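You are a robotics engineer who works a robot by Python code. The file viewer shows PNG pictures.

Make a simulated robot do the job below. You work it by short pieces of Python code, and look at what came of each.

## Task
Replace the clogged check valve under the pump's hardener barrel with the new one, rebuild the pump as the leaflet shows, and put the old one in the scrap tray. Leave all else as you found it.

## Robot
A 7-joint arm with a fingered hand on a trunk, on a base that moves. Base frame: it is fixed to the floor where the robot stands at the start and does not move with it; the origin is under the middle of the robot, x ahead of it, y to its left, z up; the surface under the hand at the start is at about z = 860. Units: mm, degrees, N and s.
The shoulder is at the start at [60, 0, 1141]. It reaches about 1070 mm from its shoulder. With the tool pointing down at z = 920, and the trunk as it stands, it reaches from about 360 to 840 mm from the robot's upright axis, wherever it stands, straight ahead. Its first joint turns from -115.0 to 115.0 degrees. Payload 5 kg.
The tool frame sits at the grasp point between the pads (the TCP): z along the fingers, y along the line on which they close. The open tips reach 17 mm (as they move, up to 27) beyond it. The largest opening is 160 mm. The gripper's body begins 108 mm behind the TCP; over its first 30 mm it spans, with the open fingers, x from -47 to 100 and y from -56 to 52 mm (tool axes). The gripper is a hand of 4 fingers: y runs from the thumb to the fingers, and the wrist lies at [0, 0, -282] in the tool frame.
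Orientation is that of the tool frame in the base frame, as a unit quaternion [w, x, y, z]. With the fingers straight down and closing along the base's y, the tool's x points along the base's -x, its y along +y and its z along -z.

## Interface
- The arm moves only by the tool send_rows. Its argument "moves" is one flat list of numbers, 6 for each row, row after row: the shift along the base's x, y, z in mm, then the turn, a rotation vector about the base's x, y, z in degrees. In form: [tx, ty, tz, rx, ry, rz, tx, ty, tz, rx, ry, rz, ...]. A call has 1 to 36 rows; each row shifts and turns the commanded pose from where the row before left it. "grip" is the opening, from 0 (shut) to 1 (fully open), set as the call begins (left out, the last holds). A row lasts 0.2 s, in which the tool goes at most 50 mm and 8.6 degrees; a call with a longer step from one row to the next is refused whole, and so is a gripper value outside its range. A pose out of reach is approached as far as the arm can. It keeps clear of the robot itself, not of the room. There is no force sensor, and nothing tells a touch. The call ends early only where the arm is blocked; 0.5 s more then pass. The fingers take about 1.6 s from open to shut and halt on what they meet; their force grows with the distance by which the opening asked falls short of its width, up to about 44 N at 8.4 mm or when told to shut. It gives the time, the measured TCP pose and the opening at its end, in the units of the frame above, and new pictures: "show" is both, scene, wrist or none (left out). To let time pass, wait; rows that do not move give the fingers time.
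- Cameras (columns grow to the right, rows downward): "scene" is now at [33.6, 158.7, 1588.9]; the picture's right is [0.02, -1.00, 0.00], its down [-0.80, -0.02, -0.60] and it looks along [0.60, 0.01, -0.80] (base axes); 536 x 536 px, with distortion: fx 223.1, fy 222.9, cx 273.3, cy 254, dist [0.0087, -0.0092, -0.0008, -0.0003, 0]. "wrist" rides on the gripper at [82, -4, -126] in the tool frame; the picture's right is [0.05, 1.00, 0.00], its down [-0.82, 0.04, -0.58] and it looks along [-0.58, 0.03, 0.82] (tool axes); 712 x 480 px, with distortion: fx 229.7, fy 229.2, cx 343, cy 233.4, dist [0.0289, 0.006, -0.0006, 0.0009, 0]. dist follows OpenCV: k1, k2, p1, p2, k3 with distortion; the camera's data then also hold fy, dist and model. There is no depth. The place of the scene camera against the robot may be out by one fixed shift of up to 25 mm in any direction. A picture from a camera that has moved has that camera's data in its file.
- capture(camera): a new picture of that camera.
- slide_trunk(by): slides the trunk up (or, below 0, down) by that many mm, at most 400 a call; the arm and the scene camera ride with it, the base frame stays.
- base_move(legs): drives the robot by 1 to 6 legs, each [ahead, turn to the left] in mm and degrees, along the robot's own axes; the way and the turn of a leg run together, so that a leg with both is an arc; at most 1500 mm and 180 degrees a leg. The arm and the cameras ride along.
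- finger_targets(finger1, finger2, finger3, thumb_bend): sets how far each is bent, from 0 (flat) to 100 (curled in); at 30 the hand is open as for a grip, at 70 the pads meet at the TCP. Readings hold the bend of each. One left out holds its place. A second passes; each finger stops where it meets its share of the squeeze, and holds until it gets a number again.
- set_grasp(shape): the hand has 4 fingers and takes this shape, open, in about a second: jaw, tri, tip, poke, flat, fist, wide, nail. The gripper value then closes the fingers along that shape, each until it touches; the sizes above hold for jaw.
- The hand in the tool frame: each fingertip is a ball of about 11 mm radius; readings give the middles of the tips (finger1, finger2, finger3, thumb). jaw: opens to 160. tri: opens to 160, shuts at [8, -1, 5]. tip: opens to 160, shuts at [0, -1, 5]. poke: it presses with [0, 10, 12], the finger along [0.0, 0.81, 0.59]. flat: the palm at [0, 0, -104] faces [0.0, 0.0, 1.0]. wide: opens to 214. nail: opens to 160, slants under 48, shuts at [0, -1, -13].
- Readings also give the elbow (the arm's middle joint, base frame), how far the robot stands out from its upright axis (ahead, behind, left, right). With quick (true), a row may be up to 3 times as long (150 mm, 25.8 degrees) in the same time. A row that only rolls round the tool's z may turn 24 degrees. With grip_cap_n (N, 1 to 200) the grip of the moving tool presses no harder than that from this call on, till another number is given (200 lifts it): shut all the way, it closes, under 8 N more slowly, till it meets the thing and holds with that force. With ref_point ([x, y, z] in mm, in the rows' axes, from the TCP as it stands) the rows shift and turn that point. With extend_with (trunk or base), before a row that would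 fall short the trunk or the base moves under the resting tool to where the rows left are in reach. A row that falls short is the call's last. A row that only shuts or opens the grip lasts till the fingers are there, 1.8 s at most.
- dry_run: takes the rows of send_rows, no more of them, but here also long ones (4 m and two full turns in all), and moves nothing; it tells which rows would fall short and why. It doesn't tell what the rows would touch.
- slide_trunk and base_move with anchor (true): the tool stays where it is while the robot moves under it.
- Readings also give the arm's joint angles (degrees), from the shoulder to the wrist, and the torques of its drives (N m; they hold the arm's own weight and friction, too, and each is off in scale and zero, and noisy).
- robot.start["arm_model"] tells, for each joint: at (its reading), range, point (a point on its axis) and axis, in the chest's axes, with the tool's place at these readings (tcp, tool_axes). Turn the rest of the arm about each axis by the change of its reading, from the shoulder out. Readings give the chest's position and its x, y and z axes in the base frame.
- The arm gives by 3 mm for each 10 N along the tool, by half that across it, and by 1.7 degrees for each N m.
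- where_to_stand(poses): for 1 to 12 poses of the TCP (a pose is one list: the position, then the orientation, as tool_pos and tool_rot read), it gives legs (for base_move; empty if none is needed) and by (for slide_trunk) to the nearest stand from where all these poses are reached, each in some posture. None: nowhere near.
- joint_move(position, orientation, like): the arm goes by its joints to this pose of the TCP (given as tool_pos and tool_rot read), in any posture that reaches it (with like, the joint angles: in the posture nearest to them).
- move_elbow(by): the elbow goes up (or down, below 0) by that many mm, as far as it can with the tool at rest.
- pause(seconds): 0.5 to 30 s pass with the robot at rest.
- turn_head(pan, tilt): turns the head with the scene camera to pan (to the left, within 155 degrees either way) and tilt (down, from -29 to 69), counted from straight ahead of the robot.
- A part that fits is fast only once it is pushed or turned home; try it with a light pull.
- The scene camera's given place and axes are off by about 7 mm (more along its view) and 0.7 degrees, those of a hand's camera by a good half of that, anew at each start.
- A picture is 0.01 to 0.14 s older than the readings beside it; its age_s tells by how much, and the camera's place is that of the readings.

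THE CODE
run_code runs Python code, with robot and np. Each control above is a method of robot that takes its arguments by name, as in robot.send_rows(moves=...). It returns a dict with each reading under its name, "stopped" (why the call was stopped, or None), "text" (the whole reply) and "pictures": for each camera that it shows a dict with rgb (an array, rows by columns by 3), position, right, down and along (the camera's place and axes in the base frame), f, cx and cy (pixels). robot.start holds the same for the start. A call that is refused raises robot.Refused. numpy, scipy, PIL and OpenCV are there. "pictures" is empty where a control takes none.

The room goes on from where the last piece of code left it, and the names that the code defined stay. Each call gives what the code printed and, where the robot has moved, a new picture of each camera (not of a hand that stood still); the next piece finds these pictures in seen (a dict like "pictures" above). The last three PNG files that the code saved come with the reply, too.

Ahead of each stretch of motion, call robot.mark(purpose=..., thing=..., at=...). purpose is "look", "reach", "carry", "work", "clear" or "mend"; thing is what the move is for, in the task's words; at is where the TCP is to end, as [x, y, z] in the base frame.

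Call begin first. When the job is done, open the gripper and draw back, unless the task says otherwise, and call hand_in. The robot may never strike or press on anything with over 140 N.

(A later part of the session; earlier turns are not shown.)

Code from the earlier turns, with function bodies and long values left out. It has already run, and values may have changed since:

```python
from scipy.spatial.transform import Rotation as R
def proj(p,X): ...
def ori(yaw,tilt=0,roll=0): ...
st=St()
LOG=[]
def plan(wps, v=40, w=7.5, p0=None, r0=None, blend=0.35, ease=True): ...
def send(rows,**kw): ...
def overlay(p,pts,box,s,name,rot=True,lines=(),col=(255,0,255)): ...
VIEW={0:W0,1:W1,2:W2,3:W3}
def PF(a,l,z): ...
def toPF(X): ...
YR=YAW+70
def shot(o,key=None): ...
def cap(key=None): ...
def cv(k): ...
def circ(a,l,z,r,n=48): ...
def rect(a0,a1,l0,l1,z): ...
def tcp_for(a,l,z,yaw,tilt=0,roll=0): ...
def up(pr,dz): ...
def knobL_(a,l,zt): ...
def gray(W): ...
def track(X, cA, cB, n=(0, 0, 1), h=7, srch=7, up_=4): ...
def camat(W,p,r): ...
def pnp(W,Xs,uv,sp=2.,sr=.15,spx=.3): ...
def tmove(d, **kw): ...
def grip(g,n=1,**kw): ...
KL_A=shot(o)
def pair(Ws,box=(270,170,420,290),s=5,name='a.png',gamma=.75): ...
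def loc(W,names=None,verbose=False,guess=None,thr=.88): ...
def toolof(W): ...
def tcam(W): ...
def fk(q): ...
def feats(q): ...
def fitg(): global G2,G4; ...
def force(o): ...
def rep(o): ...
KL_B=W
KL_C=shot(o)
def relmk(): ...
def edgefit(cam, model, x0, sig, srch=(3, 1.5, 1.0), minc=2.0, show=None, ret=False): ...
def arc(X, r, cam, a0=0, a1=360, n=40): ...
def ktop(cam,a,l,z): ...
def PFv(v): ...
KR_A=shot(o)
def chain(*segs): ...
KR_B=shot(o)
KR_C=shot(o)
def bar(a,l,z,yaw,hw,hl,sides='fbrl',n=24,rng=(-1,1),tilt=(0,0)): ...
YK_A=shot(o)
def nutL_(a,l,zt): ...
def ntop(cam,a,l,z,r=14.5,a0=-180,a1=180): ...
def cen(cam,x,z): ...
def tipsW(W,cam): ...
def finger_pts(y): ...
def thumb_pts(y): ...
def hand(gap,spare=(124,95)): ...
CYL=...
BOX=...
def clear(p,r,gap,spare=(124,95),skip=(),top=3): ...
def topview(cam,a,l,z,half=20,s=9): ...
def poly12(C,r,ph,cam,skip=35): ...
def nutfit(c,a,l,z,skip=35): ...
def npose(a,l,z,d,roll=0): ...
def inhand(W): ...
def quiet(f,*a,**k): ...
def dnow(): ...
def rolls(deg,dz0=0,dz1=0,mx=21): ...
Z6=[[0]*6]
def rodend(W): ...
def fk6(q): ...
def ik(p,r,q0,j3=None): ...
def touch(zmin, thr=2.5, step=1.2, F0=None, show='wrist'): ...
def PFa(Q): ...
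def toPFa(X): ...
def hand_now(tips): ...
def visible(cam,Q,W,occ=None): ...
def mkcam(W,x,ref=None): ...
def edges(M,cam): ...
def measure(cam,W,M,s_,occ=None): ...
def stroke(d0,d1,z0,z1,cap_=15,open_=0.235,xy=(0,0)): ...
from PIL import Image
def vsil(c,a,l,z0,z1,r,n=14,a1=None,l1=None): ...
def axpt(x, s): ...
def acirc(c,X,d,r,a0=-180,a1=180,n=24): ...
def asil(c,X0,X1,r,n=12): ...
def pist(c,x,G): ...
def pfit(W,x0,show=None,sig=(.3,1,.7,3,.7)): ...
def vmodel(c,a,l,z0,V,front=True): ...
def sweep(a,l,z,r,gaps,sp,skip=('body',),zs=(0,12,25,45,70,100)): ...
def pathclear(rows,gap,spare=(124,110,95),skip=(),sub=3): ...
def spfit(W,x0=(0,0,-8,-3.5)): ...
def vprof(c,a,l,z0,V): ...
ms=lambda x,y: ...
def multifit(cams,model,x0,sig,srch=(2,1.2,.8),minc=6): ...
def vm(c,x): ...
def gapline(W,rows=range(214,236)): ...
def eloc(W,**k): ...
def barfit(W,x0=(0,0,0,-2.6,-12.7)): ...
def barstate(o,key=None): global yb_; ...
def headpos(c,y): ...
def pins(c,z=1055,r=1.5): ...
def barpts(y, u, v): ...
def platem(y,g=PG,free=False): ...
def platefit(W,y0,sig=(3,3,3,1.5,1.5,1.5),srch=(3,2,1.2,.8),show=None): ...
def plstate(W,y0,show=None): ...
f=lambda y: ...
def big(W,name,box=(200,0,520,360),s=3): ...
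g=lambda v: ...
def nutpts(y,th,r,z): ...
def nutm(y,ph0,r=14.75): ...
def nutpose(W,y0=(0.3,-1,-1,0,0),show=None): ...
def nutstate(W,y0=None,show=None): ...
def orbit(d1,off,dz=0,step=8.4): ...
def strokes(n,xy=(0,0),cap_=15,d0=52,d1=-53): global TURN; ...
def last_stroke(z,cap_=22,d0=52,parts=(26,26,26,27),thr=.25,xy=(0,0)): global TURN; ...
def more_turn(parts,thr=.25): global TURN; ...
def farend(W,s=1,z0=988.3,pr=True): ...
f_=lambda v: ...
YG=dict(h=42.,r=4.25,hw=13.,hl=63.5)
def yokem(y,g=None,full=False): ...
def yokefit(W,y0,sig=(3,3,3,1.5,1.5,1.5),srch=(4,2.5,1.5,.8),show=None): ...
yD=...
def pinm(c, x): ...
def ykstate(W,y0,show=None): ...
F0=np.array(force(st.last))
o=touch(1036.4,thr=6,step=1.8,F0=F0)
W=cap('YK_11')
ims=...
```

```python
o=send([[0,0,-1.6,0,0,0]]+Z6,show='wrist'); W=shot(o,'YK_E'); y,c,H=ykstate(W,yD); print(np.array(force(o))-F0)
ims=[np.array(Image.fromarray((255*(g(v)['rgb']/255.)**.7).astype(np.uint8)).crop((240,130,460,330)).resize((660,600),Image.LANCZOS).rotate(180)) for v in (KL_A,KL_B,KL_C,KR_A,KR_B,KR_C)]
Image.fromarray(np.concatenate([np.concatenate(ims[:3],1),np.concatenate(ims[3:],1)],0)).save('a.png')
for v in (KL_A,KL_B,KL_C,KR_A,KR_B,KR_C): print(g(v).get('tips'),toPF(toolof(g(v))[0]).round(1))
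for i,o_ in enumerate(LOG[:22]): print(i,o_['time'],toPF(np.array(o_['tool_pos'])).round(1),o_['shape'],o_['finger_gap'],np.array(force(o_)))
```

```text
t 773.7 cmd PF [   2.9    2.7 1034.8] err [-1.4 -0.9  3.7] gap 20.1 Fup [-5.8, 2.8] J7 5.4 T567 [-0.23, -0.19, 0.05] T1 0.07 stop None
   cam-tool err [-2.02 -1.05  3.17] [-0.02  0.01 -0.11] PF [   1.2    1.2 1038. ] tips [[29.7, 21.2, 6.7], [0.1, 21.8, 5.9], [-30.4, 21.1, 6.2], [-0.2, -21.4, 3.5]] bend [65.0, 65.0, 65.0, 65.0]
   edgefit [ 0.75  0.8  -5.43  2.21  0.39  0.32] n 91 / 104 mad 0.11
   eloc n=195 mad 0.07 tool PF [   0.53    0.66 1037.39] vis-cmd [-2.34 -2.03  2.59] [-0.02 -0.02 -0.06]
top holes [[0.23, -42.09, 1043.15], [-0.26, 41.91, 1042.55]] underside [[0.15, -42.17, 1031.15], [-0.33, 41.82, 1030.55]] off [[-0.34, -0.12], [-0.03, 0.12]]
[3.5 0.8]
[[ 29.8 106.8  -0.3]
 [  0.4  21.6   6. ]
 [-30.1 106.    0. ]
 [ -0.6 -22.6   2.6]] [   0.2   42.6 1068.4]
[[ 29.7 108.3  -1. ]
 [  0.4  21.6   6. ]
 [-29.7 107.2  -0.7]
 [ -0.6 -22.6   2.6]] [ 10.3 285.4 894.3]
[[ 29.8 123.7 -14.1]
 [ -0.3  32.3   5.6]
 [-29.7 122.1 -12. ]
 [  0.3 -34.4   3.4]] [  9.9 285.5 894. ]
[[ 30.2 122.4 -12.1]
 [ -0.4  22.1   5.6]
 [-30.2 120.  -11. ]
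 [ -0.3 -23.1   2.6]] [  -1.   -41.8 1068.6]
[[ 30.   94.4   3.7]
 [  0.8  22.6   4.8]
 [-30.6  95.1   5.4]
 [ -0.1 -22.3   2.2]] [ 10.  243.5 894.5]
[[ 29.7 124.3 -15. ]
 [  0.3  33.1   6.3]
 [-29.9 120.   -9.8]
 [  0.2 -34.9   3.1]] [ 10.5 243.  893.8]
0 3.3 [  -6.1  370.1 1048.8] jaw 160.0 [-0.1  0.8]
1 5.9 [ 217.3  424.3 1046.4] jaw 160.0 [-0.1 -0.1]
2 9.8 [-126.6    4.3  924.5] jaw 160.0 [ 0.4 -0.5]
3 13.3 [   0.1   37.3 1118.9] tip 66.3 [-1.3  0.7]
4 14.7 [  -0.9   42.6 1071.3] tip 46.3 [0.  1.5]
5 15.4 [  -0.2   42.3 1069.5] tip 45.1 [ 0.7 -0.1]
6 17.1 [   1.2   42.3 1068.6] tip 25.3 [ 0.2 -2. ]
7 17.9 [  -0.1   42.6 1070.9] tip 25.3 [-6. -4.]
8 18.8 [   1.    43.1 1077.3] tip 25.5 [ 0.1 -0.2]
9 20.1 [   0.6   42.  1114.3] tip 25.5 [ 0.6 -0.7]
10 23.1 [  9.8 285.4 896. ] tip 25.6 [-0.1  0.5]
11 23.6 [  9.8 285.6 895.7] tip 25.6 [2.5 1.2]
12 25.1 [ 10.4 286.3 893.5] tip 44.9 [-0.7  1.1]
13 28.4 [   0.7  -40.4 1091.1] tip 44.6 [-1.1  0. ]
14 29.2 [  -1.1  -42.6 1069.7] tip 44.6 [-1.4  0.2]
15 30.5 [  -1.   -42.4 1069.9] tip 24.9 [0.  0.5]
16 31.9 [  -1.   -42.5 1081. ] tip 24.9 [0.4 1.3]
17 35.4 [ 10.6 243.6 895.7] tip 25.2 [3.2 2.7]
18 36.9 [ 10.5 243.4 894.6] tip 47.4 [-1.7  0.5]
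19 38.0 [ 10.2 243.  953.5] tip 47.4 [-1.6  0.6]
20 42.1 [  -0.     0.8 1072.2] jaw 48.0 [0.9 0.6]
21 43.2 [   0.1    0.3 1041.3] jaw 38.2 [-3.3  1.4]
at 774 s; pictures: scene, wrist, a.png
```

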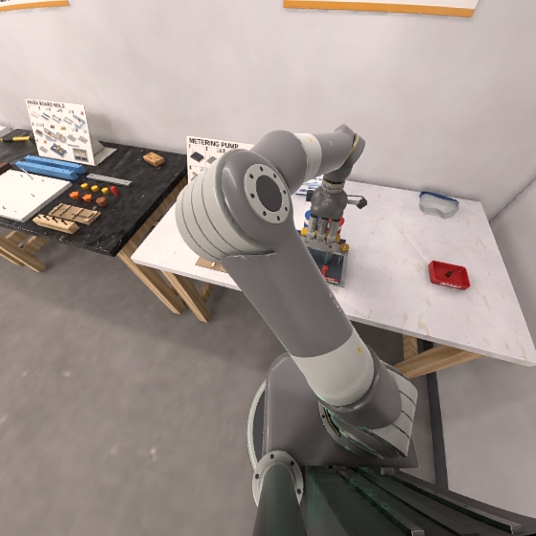

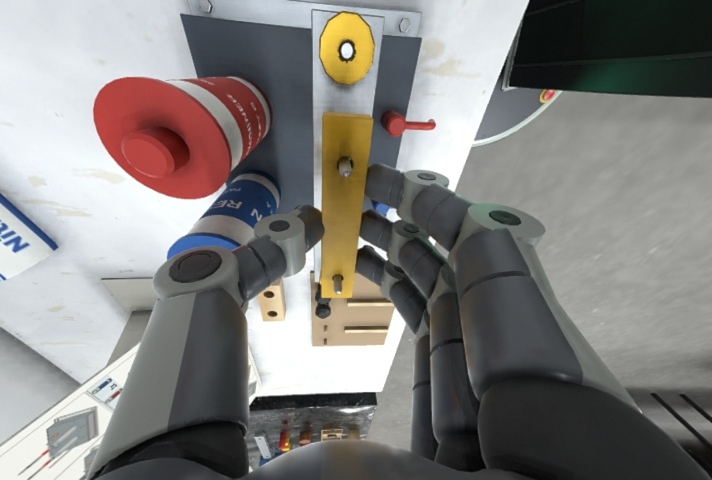

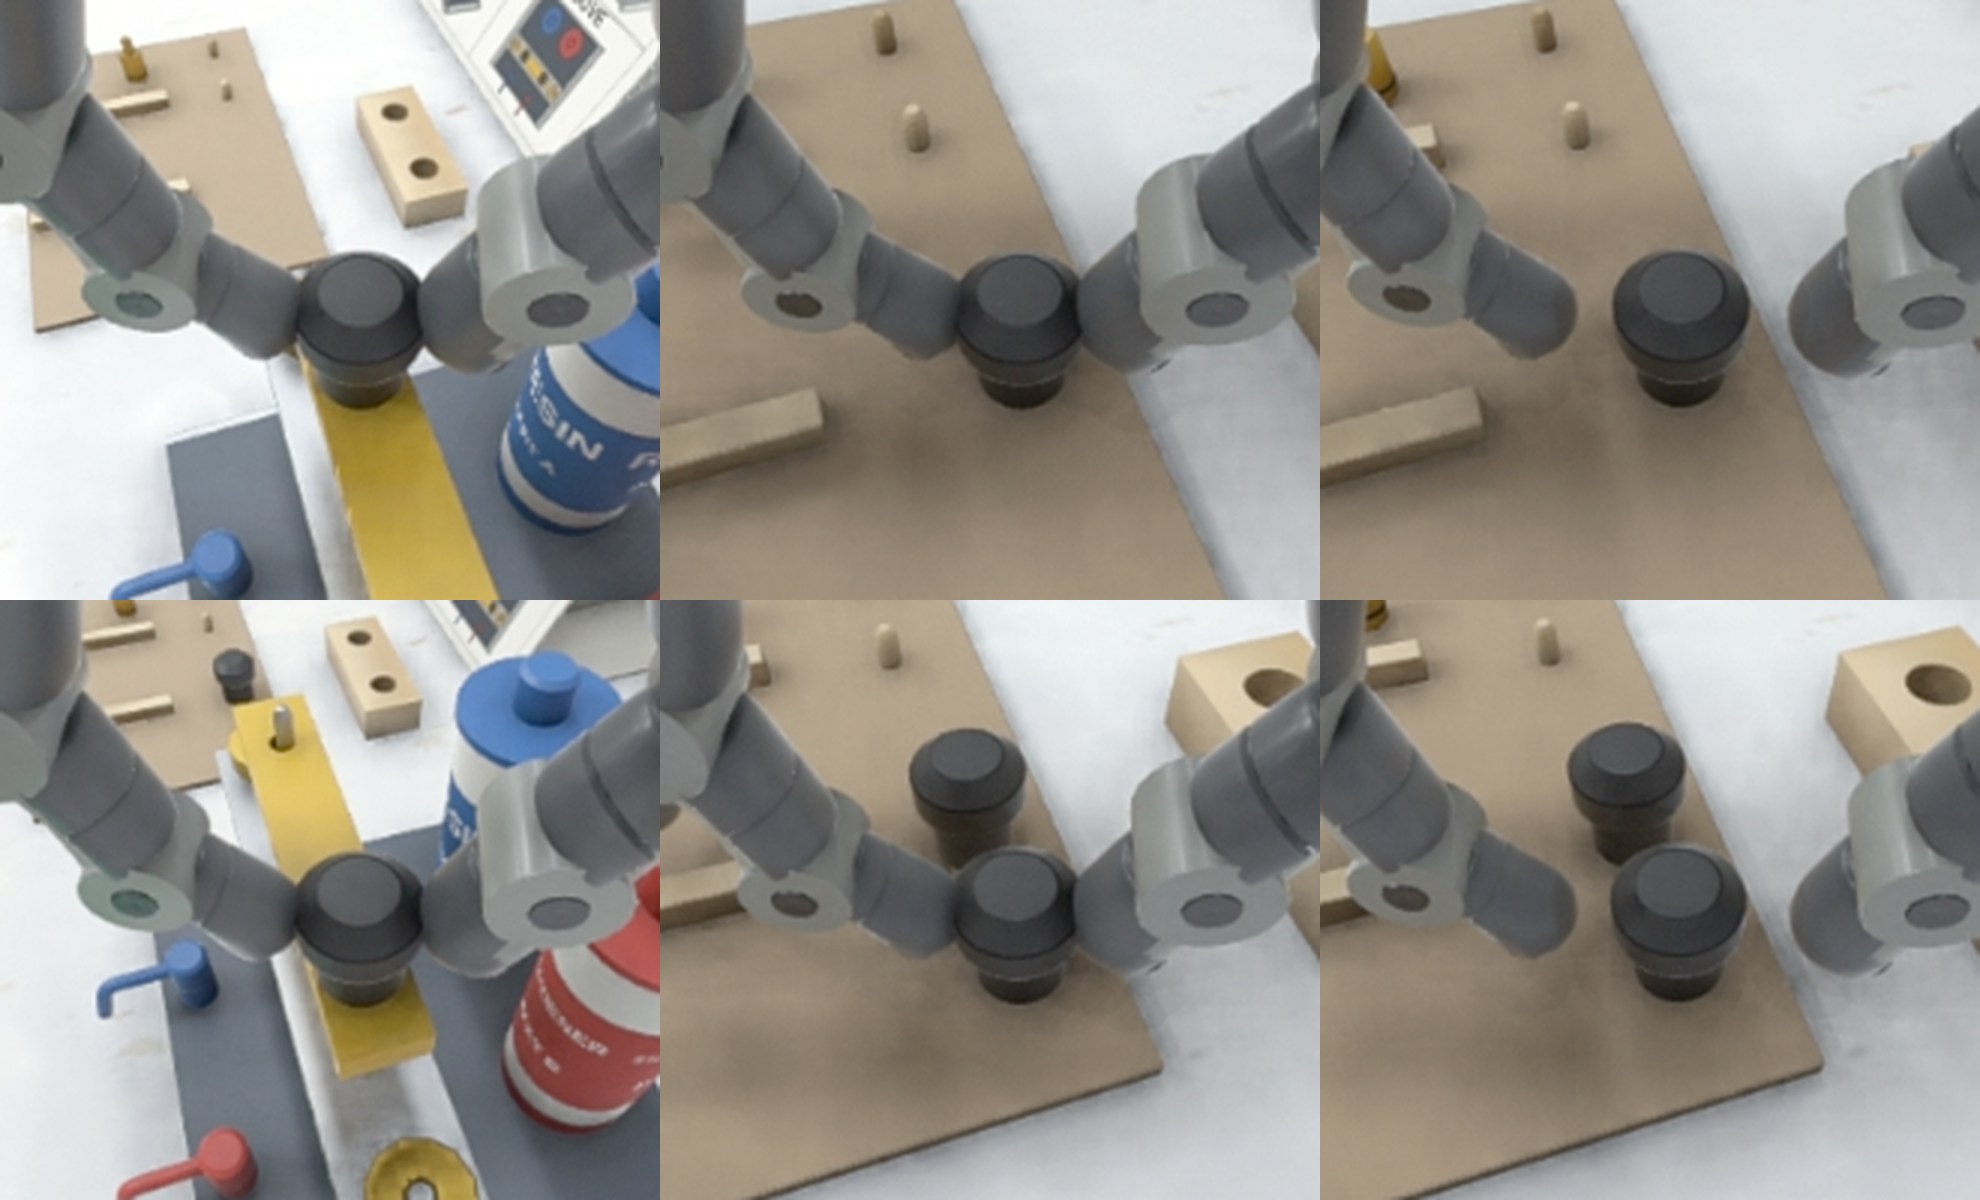

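```python
BOX['yoke']=(-12.5,12.5,-64,64,1030.5,1043)
print(clear(c['tp'],c['tr'],0.24*160,spare=(None,),top=4))
robot.mark(purpose='clear',thing='yoke',at=[float(x) for x in st.p+[0,0,45]])
o=grip(0.24,1)
r1=plan([(st.p+[0,0,52],None),(PF(8,170,1085),ori(YR+6)),(PF(12.5,245,1010),ori(YR)),(PF(12.5,245,965),None)],v=38,blend=.4)[0]
print(pathclear(r1,39,spare=(None,),skip=('plate',)),len(r1)); print(clear(PF(10,243,965),ori(YR),160,spare=(135,)))
robot.mark(purpose='reach',thing='knob',at=[float(x) for x in PF(12.5,245,890)])
o=send(r1)
o=robot.set_grasp(shape='tip'); rep(o); st.last=o
W=cap('KR_5')
Image.fromarray((255*(W['rgb']/255.)**.7).astype(np.uint8)).rotate(180).resize((1424,960),Image.LANCZOS).save('a.png')
```

```text
[(6.8, 'yoke', 'f1_0'), (17.1, 'rodB', 'f3_0'), (17.1, 'rodR', 'f1_0'), (28.9, 'lidB', 'th_0')]
t 774.9 cmd PF [   2.9    2.7 1034.8] err [-2.2 -0.5  1.7] gap 38.1 Fup [-6.4, 0.4] J7 5.3 T567 [-0.21, -0.16, 0.02] T1 0.23 stop None
[(4.7, 'yoke', 'f1_0', 0), (14.5, 'rodB', 'f3_0', 1), (50.0, 'kL', 'f3_0', 10), (74.2, 'nutL', 'f1_0', 6)] 11
[(66.0, 'block', 'th_0'), (75.2, 'st1', 'f2_0'), (83.8, 'kL', 'f2_0')]
t 777.6 cmd PF [ 12.5 245.  965. ] err [-2.1  0.5  0.5] gap 38.2 Fup [-3.3, 3.3] J7 49.8 T567 [0.02, 0.09, -0.06] T1 0.17 stop None
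t 778.5 cmd PF [ 12.5 245.  965. ] err [-2.   0.5  0.9] gap 159.9 Fup [-3.0, 1.5] J7 49.7 T567 [-0.02, -0.1, 0.03] T1 0.07 stop None
   cap err [-0.86 -0.01  2.73] [0.24 0.22 0.34] PF [ 11.7 244.8 967.7] age 0.139 tips None
at 778 s; pictures: scene, wrist, a.png
```

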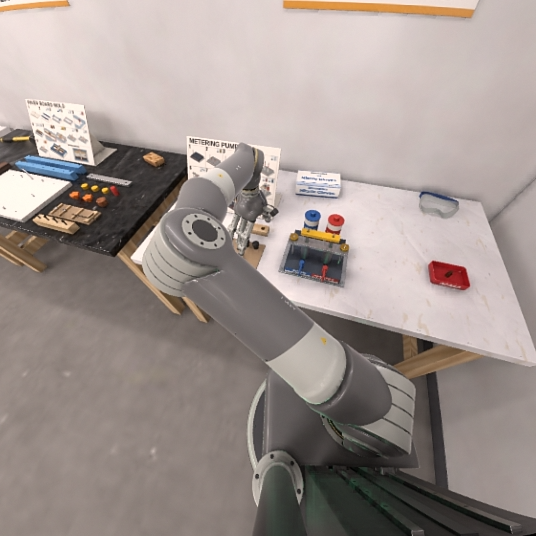

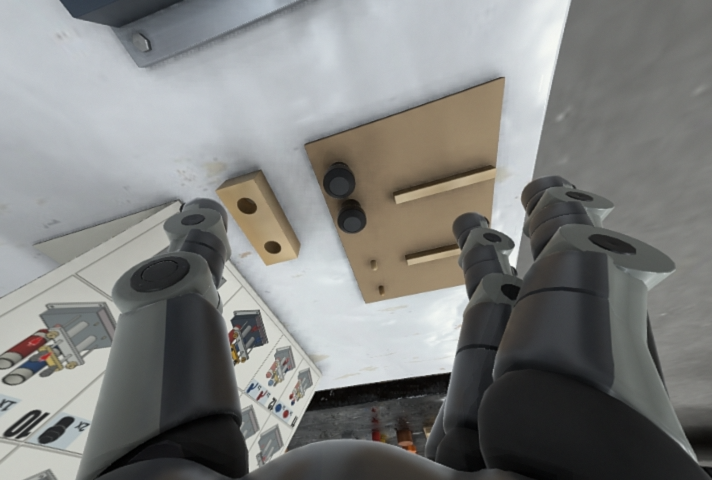

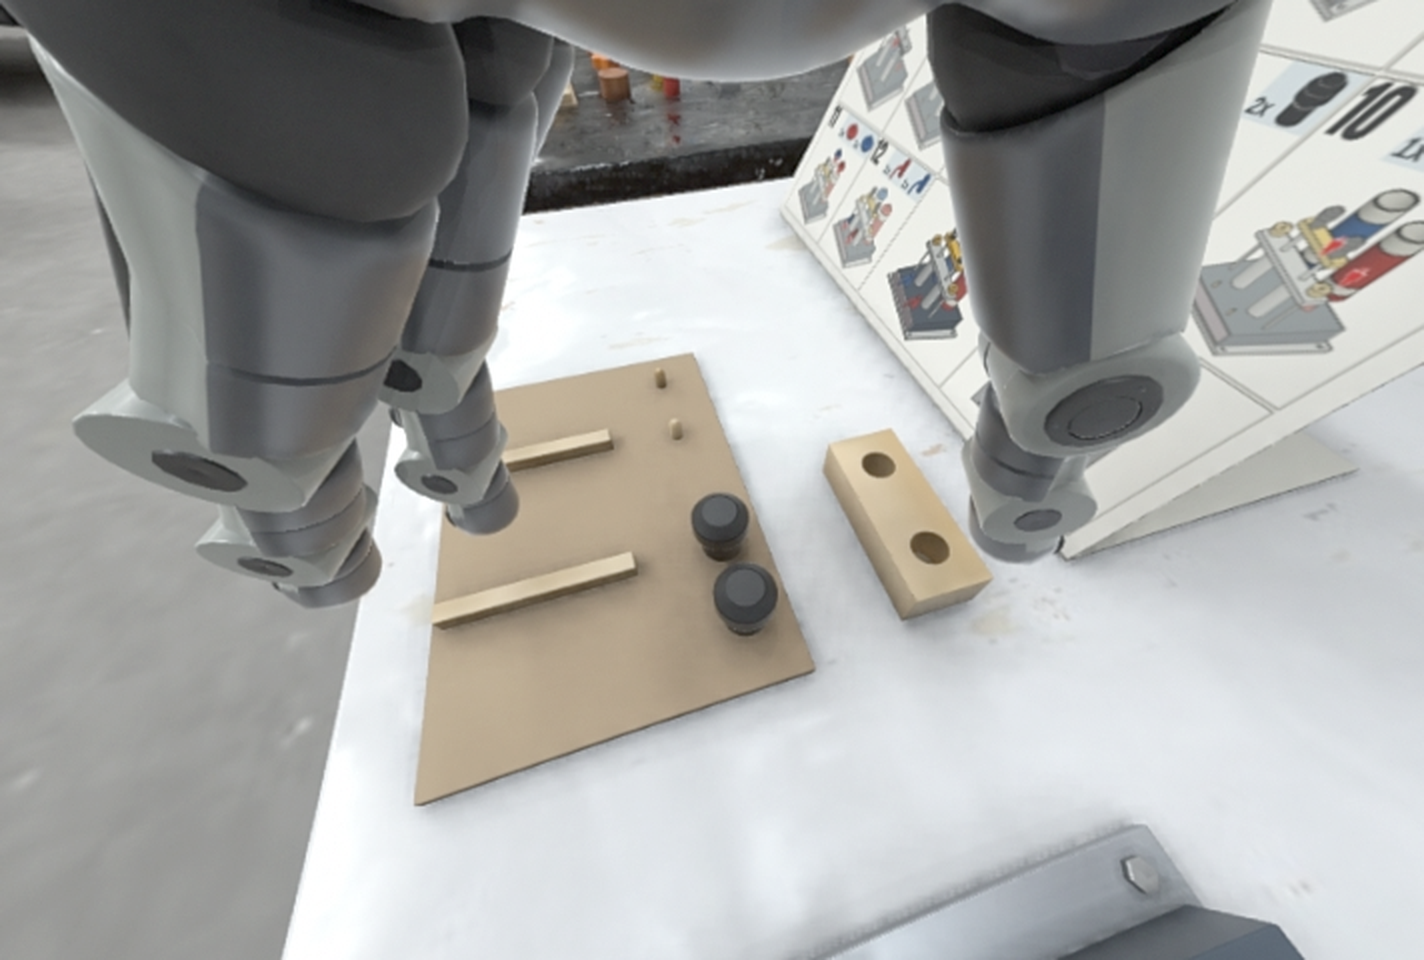

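```python
KG=dict(r0=8.8,r1=14.3,h1=6.5,h2=16.,r2=9.8,h3=34.)
def kpts(y,th,r,h): th=np.radians(np.array(th,float)); return np.array(y[:3])+R.from_rotvec(np.radians([y[3],y[4],0])).apply(np.c_[r*np.cos(th),r*np.sin(th),h+0*th])
def knobm(y,g=None,held=False):
    g=KG if g is None else g; ls=np.linspace
    L=[kpts(y,ls(-125,125,26),g['r0'],0),kpts(y,ls(-60,60,14),g['r1'],g['h1']),kpts(y,ls(-50,50,12),g['r1'],g['h2']),kpts(y,ls(-75,75,18),g['r2'],g['h3'])]
    L+=[kpts(y,ls(115,150,6),g['r1'],g['h1']),kpts(y,ls(-150,-115,6),g['r1'],g['h1'])]
    if not held: L+=[kpts(y,ls(65,110,7),g['r1'],g['h1']),kpts(y,ls(-110,-65,7),g['r1'],g['h1'])]
    return L
def bright(W): return dict(W,rgb=(255*(W['rgb']/255.)**.6).astype(np.uint8))
ims=[]
for v in (KR_C,KL_C):
    tc=bright(tcam(g(v))); zb=toolof(g(v))[0][2]-868.1
    f=lambda x:knobm([x[0],x[1],zb-x[2],0,0],dict(r0=x[3],r1=x[4],h1=x[5],h2=x[6],r2=x[7],h3=x[2]))
    x=edgefit(tc,f,[0,0,34,8.8,14.3,6.5,16,9.8],[2,2,2,1,1,2,3,1.5],srch=(3,2,1.2,.8),minc=1.5)
    overlay(tc,[],(305,180,375,260),10,'t.png',lines=f(x)); ims.append(np.array(Image.open('t.png')))
Image.fromarray(np.concatenate(ims,1)).save('a.png')
```

```text
edgefit [-1.12  0.81 33.18  8.5  14.54  5.39 14.53 10.74] n 87 / 96 mad 0.11
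   edgefit [ 0.01  0.16 33.2   8.49 14.59  5.39 14.5  10.83] n 88 / 96 mad 0.11
at 778 s; pictures: t.png, a.png
```

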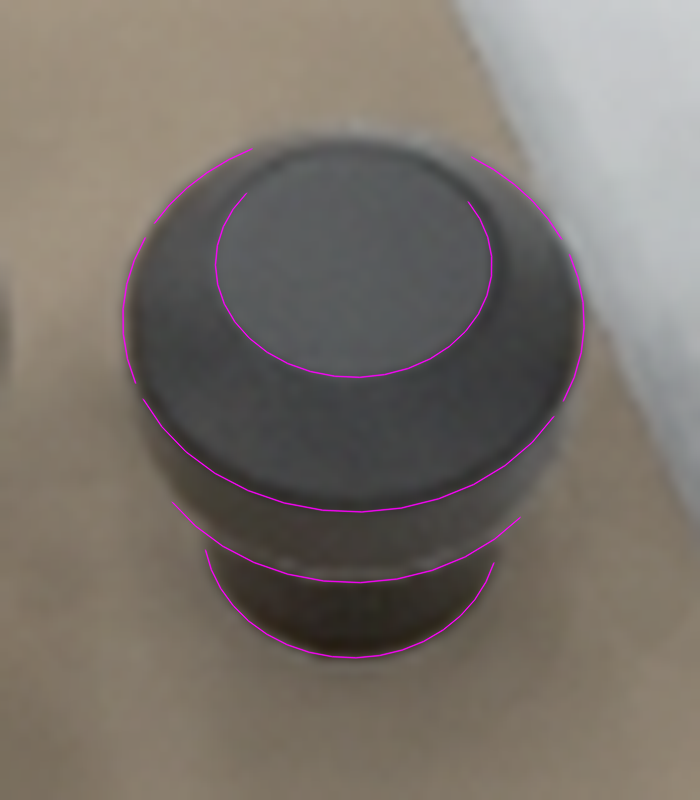

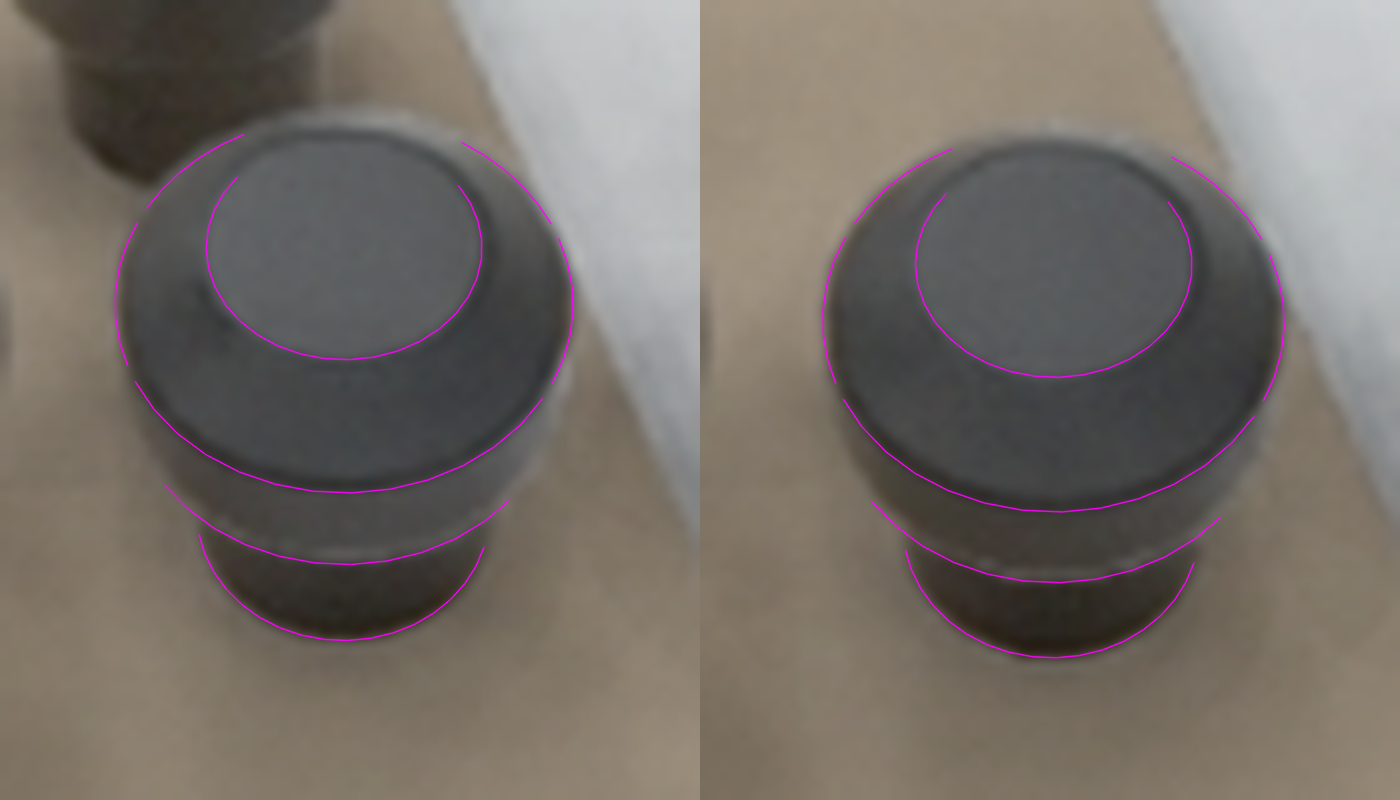

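```python
KG.update(r0=8.5,r1=14.55,h1=5.4,h2=14.5,r2=10.8,h3=33.2)
def knobfit(W,y0,held=False,sig=(3,3,2,3,3),srch=(3,2,1.2,.8),show=None):
    tc=bright(tcam(W)); y=edgefit(tc,lambda y:knobm(y,held=held),y0,sig,srch=srch,minc=1.5)
    if show:
        q=proj(tc,kpts(y,[0],0,12))[0].round().astype(int); overlay(tc,[],(q[0]-40,q[1]-40,q[0]+40,q[1]+40),8,show,lines=knobm(y,held=held))
    print('   knob bottom in tool',kpts(y,[0],0,KG['h3'])[0].round(2)); return y
zt=966.2-901.3
y=knobfit(W,[0,0,zt,0,0],sig=(3,3,.7,.2,.2),show='a.png')
rows=plan([(st.p+st.r.apply([y[0]-0,y[1]+.5,y[2]+9.3-12]),None)],v=10)[0]
print(toPF(st.p+rows[:,:3].sum(0)).round(1),len(rows))
o=send(np.r_[rows,Z6],grip=0.27,show='wrist'); W=shot(o,'KR_6'); y=knobfit(W,[0,-.5,2.7,0,0],sig=(3,3,2,.2,.2),show='b.png')
```

```text
edgefit [-0.72 -0.46 65.92  0.17 -0.07] n 89 / 96 mad 0.10
   knob bottom in tool [-0.76 -0.56 99.12]
[ 12.7 245.7 901.8] 8
t 780.8 cmd PF [ 12.7 245.7 901.8] err [-2.3 -0.9  2.5] gap 46.1 Fup [-3.8, 2.6] J7 45.1 T567 [0.0, -0.07, 0.03] T1 0.39 stop None
   cam-tool err [-3.51 -0.71  3.03] [0.27 0.15 0.27] PF [  9.5 244.1 904.8] tips [[29.5, 123.0, -14.2], [-1.3, 29.0, 4.9], [-29.7, 123.5, -13.7], [0.4, -37.7, 4.0]] bend [3.0, 61.0, 3.0, 57.0]
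   edgefit [-0.55  0.04  2.27  0.4  -0.03] n 90 / 96 mad 0.11
   knob bottom in tool [-0.57 -0.19 35.47]
at 781 s; pictures: scene, wrist, a.png, b.png
```

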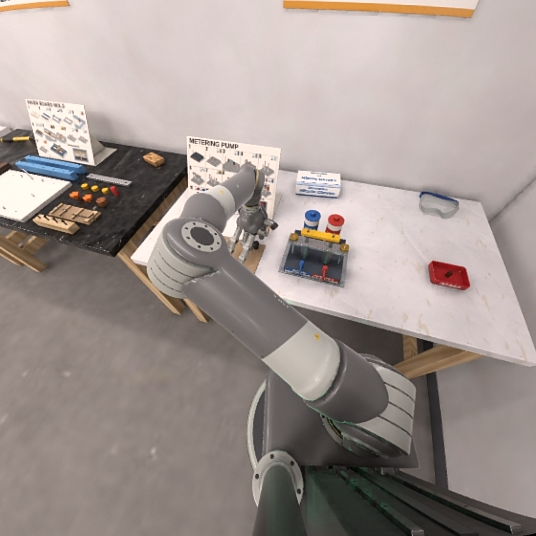

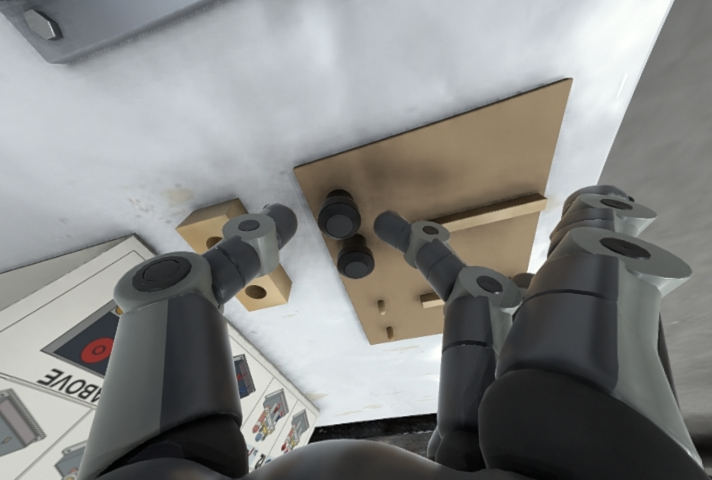

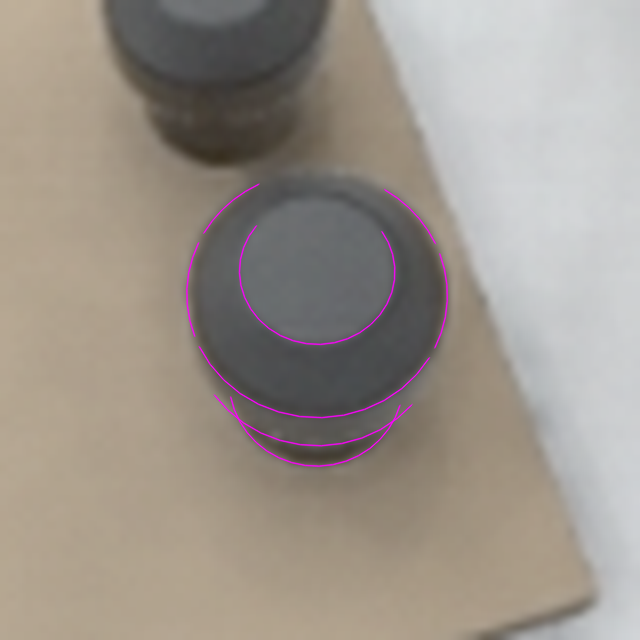

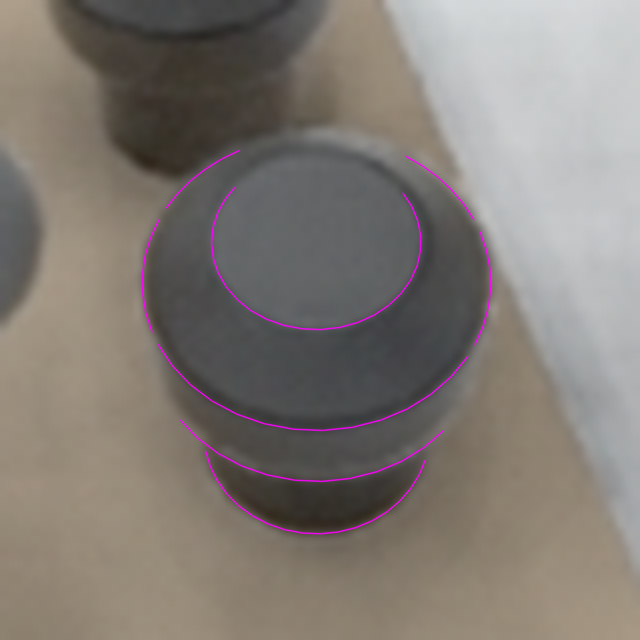

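```python
rows=plan([(st.p+st.r.apply([-.55,.4,11.3]),None)],v=6)[0]
o=send(np.r_[rows,Z6],show='wrist'); W=shot(o,'KR_7'); y=knobfit(W,[0,-.4,-9,0,0],sig=(3,3,2,.2,.2))
if abs(y[2]+9)<1.6 and abs(y[0])<1.5:
    o=send(Z6*2,grip=0,grip_cap_n=25,show='wrist'); W=shot(o,'KR_D'); yK=knobfit(W,y,held=True,show='a.png')
```

```text
t 781.9 cmd PF [ 12.5 246.3 890.5] err [-2.5 -1.6  3.5] gap 41.8 Fup [-3.0, 2.9] J7 44.5 T567 [-0.01, -0.01, -0.01] T1 0.15 stop None
   cam-tool err [-2.56 -0.64  1.76] [0.19 0.12 0.3 ] PF [ 10.2 245.1 892.2] tips [[29.2, 123.4, -14.0], [0.3, 31.7, 5.4], [-29.9, 122.4, -12.4], [0.3, -35.1, 4.7]] bend [1.0, 59.0, 2.0, 60.0]
   edgefit [ 0.27 -0.16 -8.59  0.32 -0.1 ] n 89 / 96 mad 0.09
   knob bottom in tool [ 0.21 -0.35 24.61]
t 783.5 cmd PF [ 12.5 246.3 890.5] err [-2.5 -1.6  3.4] gap 23.2 Fup [-2.9, 2.9] J7 44.5 T567 [-0.02, -0.08, -0.02] T1 0.25 stop None
   cam-tool err [-2.54 -0.66  1.66] [0.18 0.11 0.29] PF [ 10.2 245.1 892.1] tips [[30.0, 110.5, -3.6], [0.1, 22.9, 6.4], [-30.3, 108.3, -1.2], [0.0, -21.6, 2.7]] bend [14.0, 64.0, 15.0, 65.0]
   edgefit [  0.36   1.84 -10.1    2.73  -0.16] n 75 / 82 mad 0.13
   knob bottom in tool [ 0.26  0.26 23.06]
at 784 s; pictures: scene, wrist, a.png
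```

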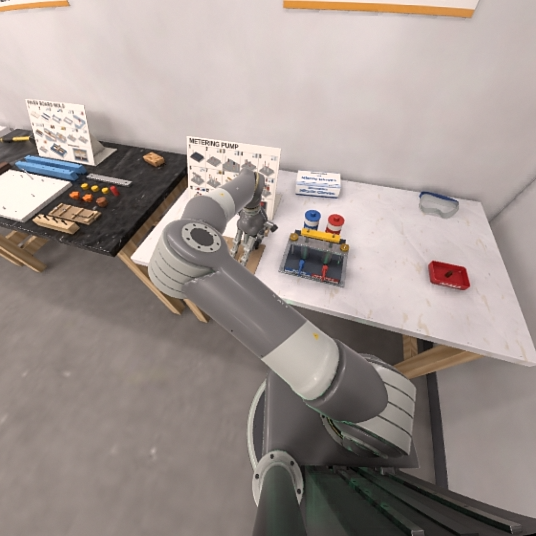

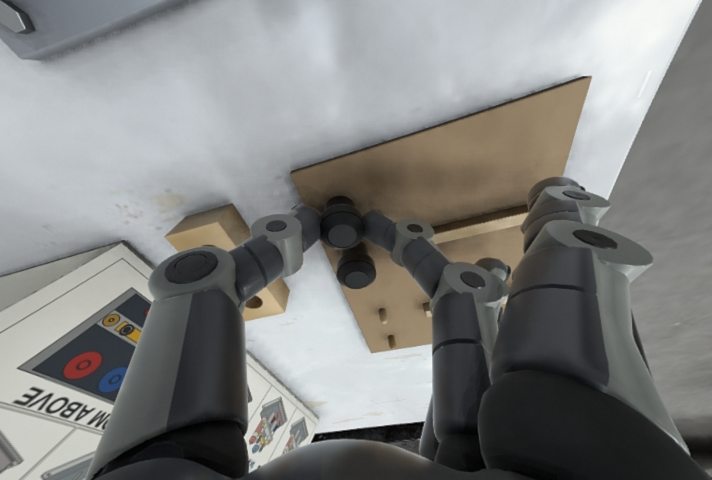

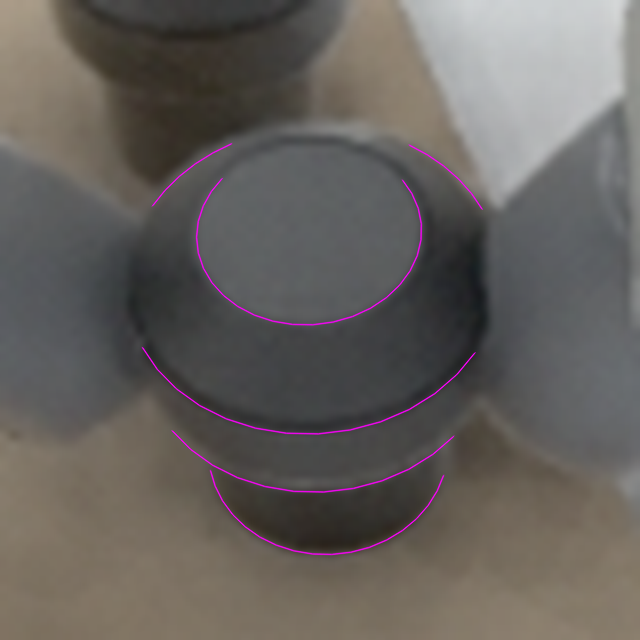

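```python
del CYL['kR']
rK=ori(YR,0,2.7); kb=kpts(yK,[0],0,KG['h3'])[0]
pK=PF(.45,-42.05,1077)-rK.apply(kb)-PFv([-2.4,-2.2,1.5]); print(toPF(pK))
robot.mark(purpose='carry',thing='knob',at=[float(x) for x in pK-[0,0,34]])
r1=chain(([(st.p+[0,0,14],None)],dict(v=7,ease=False)),([(PF(11,225,1020),None),(PF(6,120,1116),rK),(pK+[0,0,16],rK),(pK,None)],dict(v=36,blend=.4)))
print(pathclear(r1,26,spare=(110,95),skip=('mat',)),len(r1))
o=send(np.r_[r1,Z6],show='wrist'); W=shot(o,'KR_8'); c=eloc(W); y=knobfit(W,yK,held=True,show='a.png')
def kstate(c,y):
    T=toPF(c['tp']+c['tr'].apply(y[:3])); B=toPF(c['tp']+c['tr'].apply(kpts(y,[0],0,KG['h3'])[0])); print('knob top',T.round(2),'bottom',B.round(2)); return T,B
T,B=kstate(c,y)
overlay(c,[],(290,150,390,290),7,'b.png',lines=vsil(c,.45,-42.05,1043,1051,3)+[circ(.2,-42.1,1042.2,4.14),circ(.45,-42.05,1054,1.5)]+vsil(c,-.3,41.7,1043,1051,3))
```

```text
[   4.2   -40.06 1098.53]
[(12.4, 'kL', 'f2_0', 0), (34.7, 'rodR', 'f2_0', 15), (49.7, 'rodB', 'f2_0', 12), (65.8, 'yoke', 'th_0', 10)] 16
t 787.2 cmd PF [   4.2  -40.1 1098.5] err [-2.5 -0.5  2. ] gap 23.3 Fup [-2.8, 1.9] J7 26.3 T567 [-0.15, -0.06, 0.07] T1 -0.17 stop None
   cam-tool err [-2.98 -1.76 -0.03] [ 0.07 -0.12  0.05] PF [   1.8  -42.5 1098.5] tips [[29.5, 94.6, 5.1], [0.1, 22.9, 6.4], [-30.1, 95.8, 4.0], [0.0, -21.6, 2.7]] bend [27.0, 64.0, 26.0, 65.0]
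   eloc n=204 mad 0.06 tool PF [   2.28  -41.9  1099.87] vis-cmd [-1.92 -1.84  1.34] [ 0.11 -0.09  0.09]
   edgefit [ 0.13  1.75 -9.93  2.63 -0.16] n 77 / 82 mad 0.10
   knob bottom in tool [ 0.04  0.22 23.23]
knob top [   1.03  -41.61 1109.87] bottom [   1.06  -41.43 1076.67]
at 787 s; pictures: scene, wrist, a.png, b.png
```

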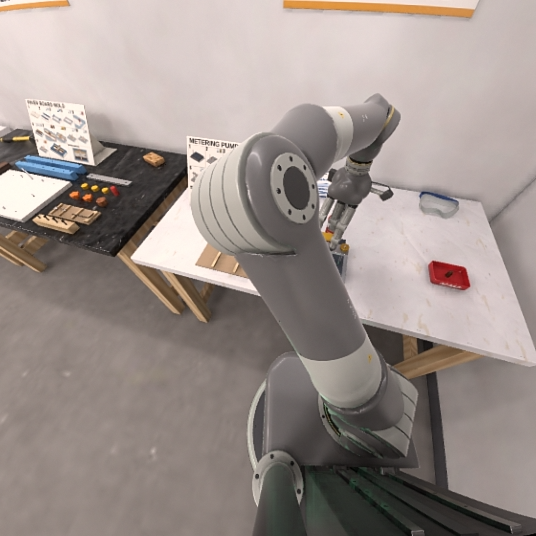

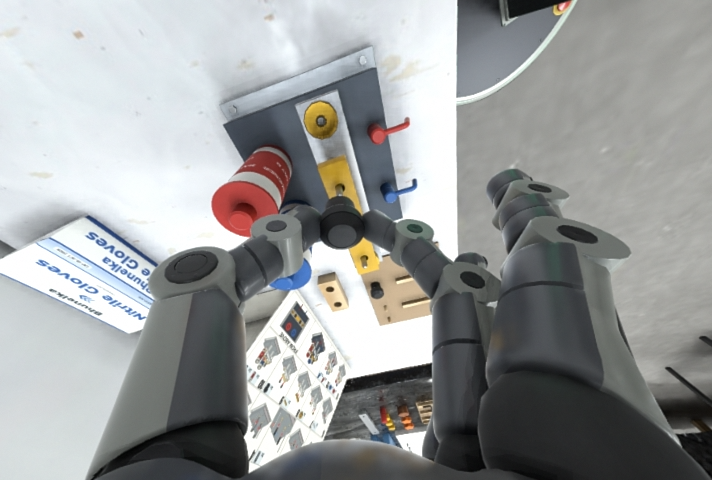

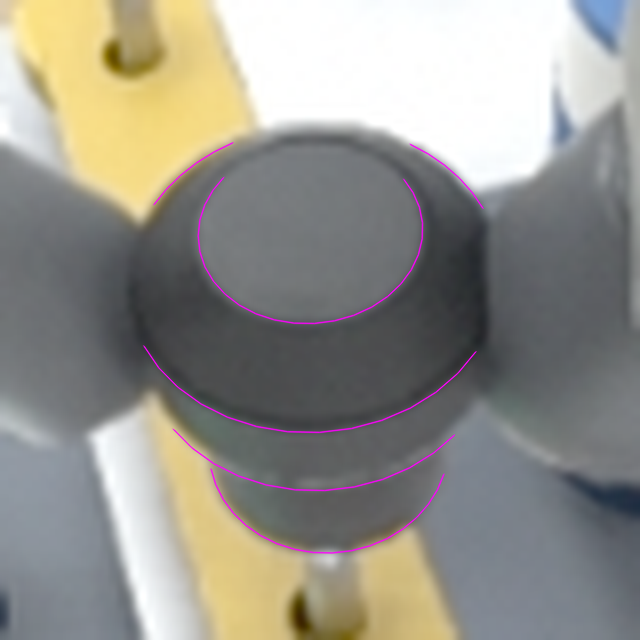

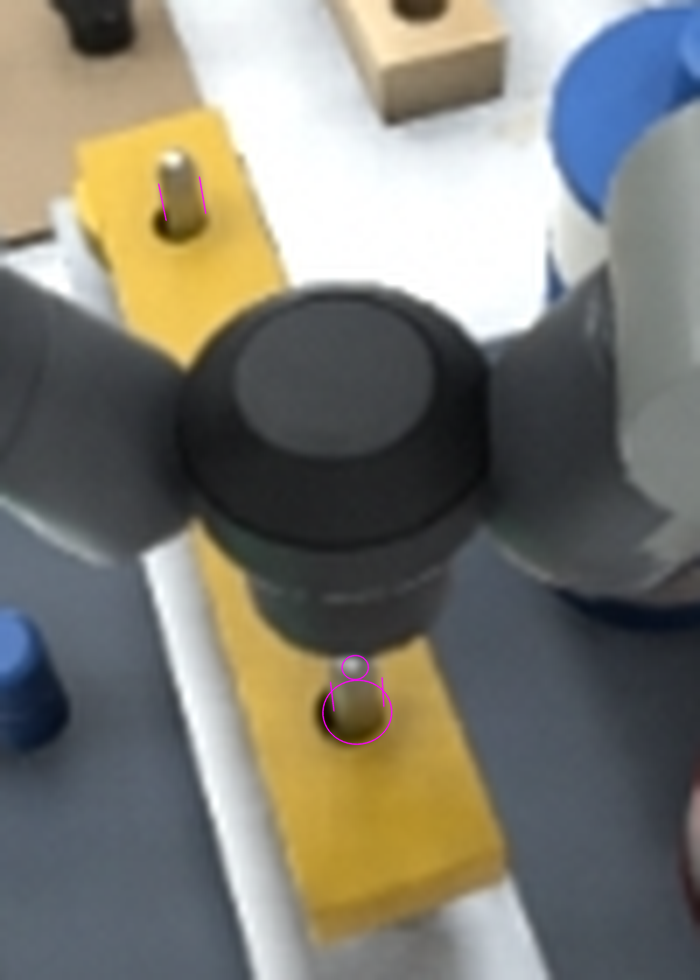

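```python
rows=plan([(st.p+PFv([-.75,-.6,-20]),None)],v=8)[0]
o=send(np.r_[rows,Z6],show='wrist'); W=shot(o,'KR_9'); c=eloc(W); y=knobfit(W,yK,held=True); T,B=kstate(c,y); F0=np.array(force(o))
```

```text
t 788.4 cmd PF [   3.5  -40.7 1078.5] err [-1.6 -2.3  2.8] gap 23.3 Fup [-5.9, 1.2] J7 24.0 T567 [-0.05, -0.12, -0.06] T1 0.55 stop None
   cam-tool err [-1.71 -0.98  1.37] [ 0.01 -0.1  -0.05] PF [   2.   -42.  1079.9] tips [[29.5, 94.6, 5.1], [0.1, 22.9, 6.4], [-30.1, 95.8, 4.0], [0.0, -21.6, 2.7]] bend [27.0, 64.0, 26.0, 65.0]
   eloc n=200 mad 0.06 tool PF [   1.6   -42.65 1080.46] vis-cmd [-1.85 -1.98  1.93] [-0.01 -0.08  0.01]
   edgefit [  0.19   1.73 -10.06   2.68   0.08] n 74 / 82 mad 0.10
   knob bottom in tool [ 0.24  0.18 23.1 ]
knob top [   0.34  -42.4  1090.59] bottom [   0.36  -42.43 1057.39]
at 788 s; pictures: scene, wrist
```

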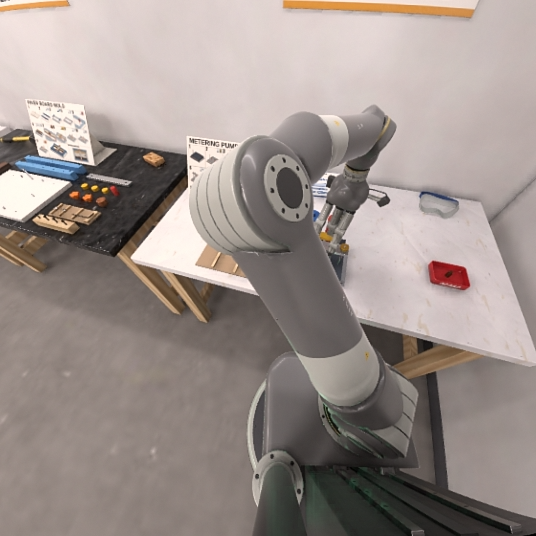

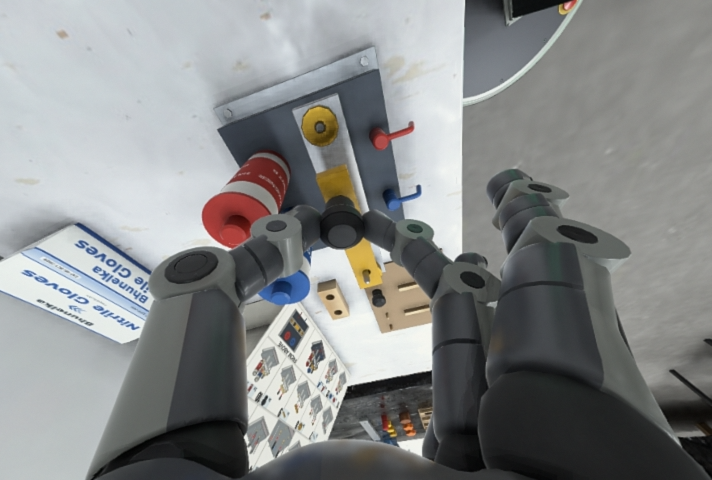

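```python
def ykw(x,parts='RL'):
    # x: a,l,z at the right hole, a,z at the left hole
    P=lambda l,da:PF(x[0]+(x[3]-x[0])*(l+42)/84+da,x[1]+42+l,x[2]+(x[4]-x[2])*(l+42)/84); ls=np.linspace; hw,hl=YG['hw'],YG['hl']; L=[]
    for s,k in ((-1,'R'),(1,'L')):
        if k in parts: L+=[ls(P(s*hl,-10),P(s*hl,10),9),ls(P(s*54,hw),P(s*62,hw),6),ls(P(s*54,-hw),P(s*62,-hw),6)]
    L+=[ls(P(15,hw),P(30,hw),7),ls(P(15,-hw),P(30,-hw),7)]
    return L
XY0=np.array([-.3,-42.1,1042.4,-.9,1042.4])
def ykz(c,x0=None,show=None,fixl=.15):
    x=quiet(edgefit,c,ykw,XY0 if x0 is None else x0,[1,fixl,3,1,3],srch=(2.5,1.5,.8)); print('   yoke: right a,z',x[[0,2]].round(2),'left a,z',x[[3,4]].round(2),'l',x[1].round(2))
    if show: overlay(c,[],(290,140,410,310),6,show,lines=ykw(x))
    return x
ykz(quiet(eloc,VIEW['KR_8']),fixl=1); x=ykz(c,fixl=1)
def push(dz,xy=(0,0),key=None,show=None):
    o=quiet(send,[list(PFv([xy[0],xy[1],-dz]))+[0,0,0]]+Z6,show='wrist'); W=quiet(shot,o,key); c=quiet(eloc,W); y=quiet(knobfit,W,yK,held=True)
    print('cmd z %.1f'%st.p[2],'vis-cmd',(toPF(c['tp'])-toPF(st.p)).round(1),'dF',np.array(force(o))-F0,'knob',y.round(1),o['stopped']); T,B=kstate(c,y); x=ykz(c,show=show); return o,c,T,x
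o,c,T,x=push(3,(0,.3))
for i in range(3):
    if (np.array(force(o))-F0)[1]>4 or o['stopped']: break
    o,c,T,x=push(2.5,show='a.png')
```

```text
yoke: right a,z [  -0.83 1043.53] left a,z [  -1.24 1042.48] l -42.26
   yoke: right a,z [  -0.78 1043.64] left a,z [  -1.25 1042.35] l -42.11
cmd z 1075.5 vis-cmd [-1.5 -2.2  2.2] dF [1.5 0.8] knob [  0.2   1.7 -10.1   2.7  -0. ] None
knob top [   0.64  -42.33 1087.9 ] bottom [   0.69  -42.3  1054.7 ]
   yoke: right a,z [  -0.91 1044.02] left a,z [  -1.26 1043.14] l -43.27
cmd z 1073.0 vis-cmd [-2.5 -2.4  2.6] dF [-0.6  1.4] knob [ 0.1  1.7 -9.9  2.6 -0.2] None
knob top [  -0.32  -42.48 1085.67] bottom [  -0.3   -42.35 1052.47]
   yoke: right a,z [  -0.75 1041.6 ] left a,z [  -1.41 1041.82] l -42.19
cmd z 1070.5 vis-cmd [-2.3 -1.9  2. ] dF [0.4 0.4] knob [ 0.1  1.7 -9.9  2.5 -0.1] None
knob top [  -0.11  -42.   1082.51] bottom [  -0.16  -41.88 1049.31]
   yoke: right a,z [  -0.78 1042.29] left a,z [  -1.26 1042.15] l -42.14
cmd z 1068.0 vis-cmd [-2.4 -1.7  1.9] dF [-3.9 -0.7] knob [ 0.1  1.1 -9.7  2.1 -0.1] None
knob top [   0.39  -41.93 1079.67] bottom [   0.11  -41.71 1046.47]
   yoke: right a,z [  -0.71 1042.52] left a,z [  -1.23 1042.18] l -42.14
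at 791 s; pictures: scene, wrist, a.png
```

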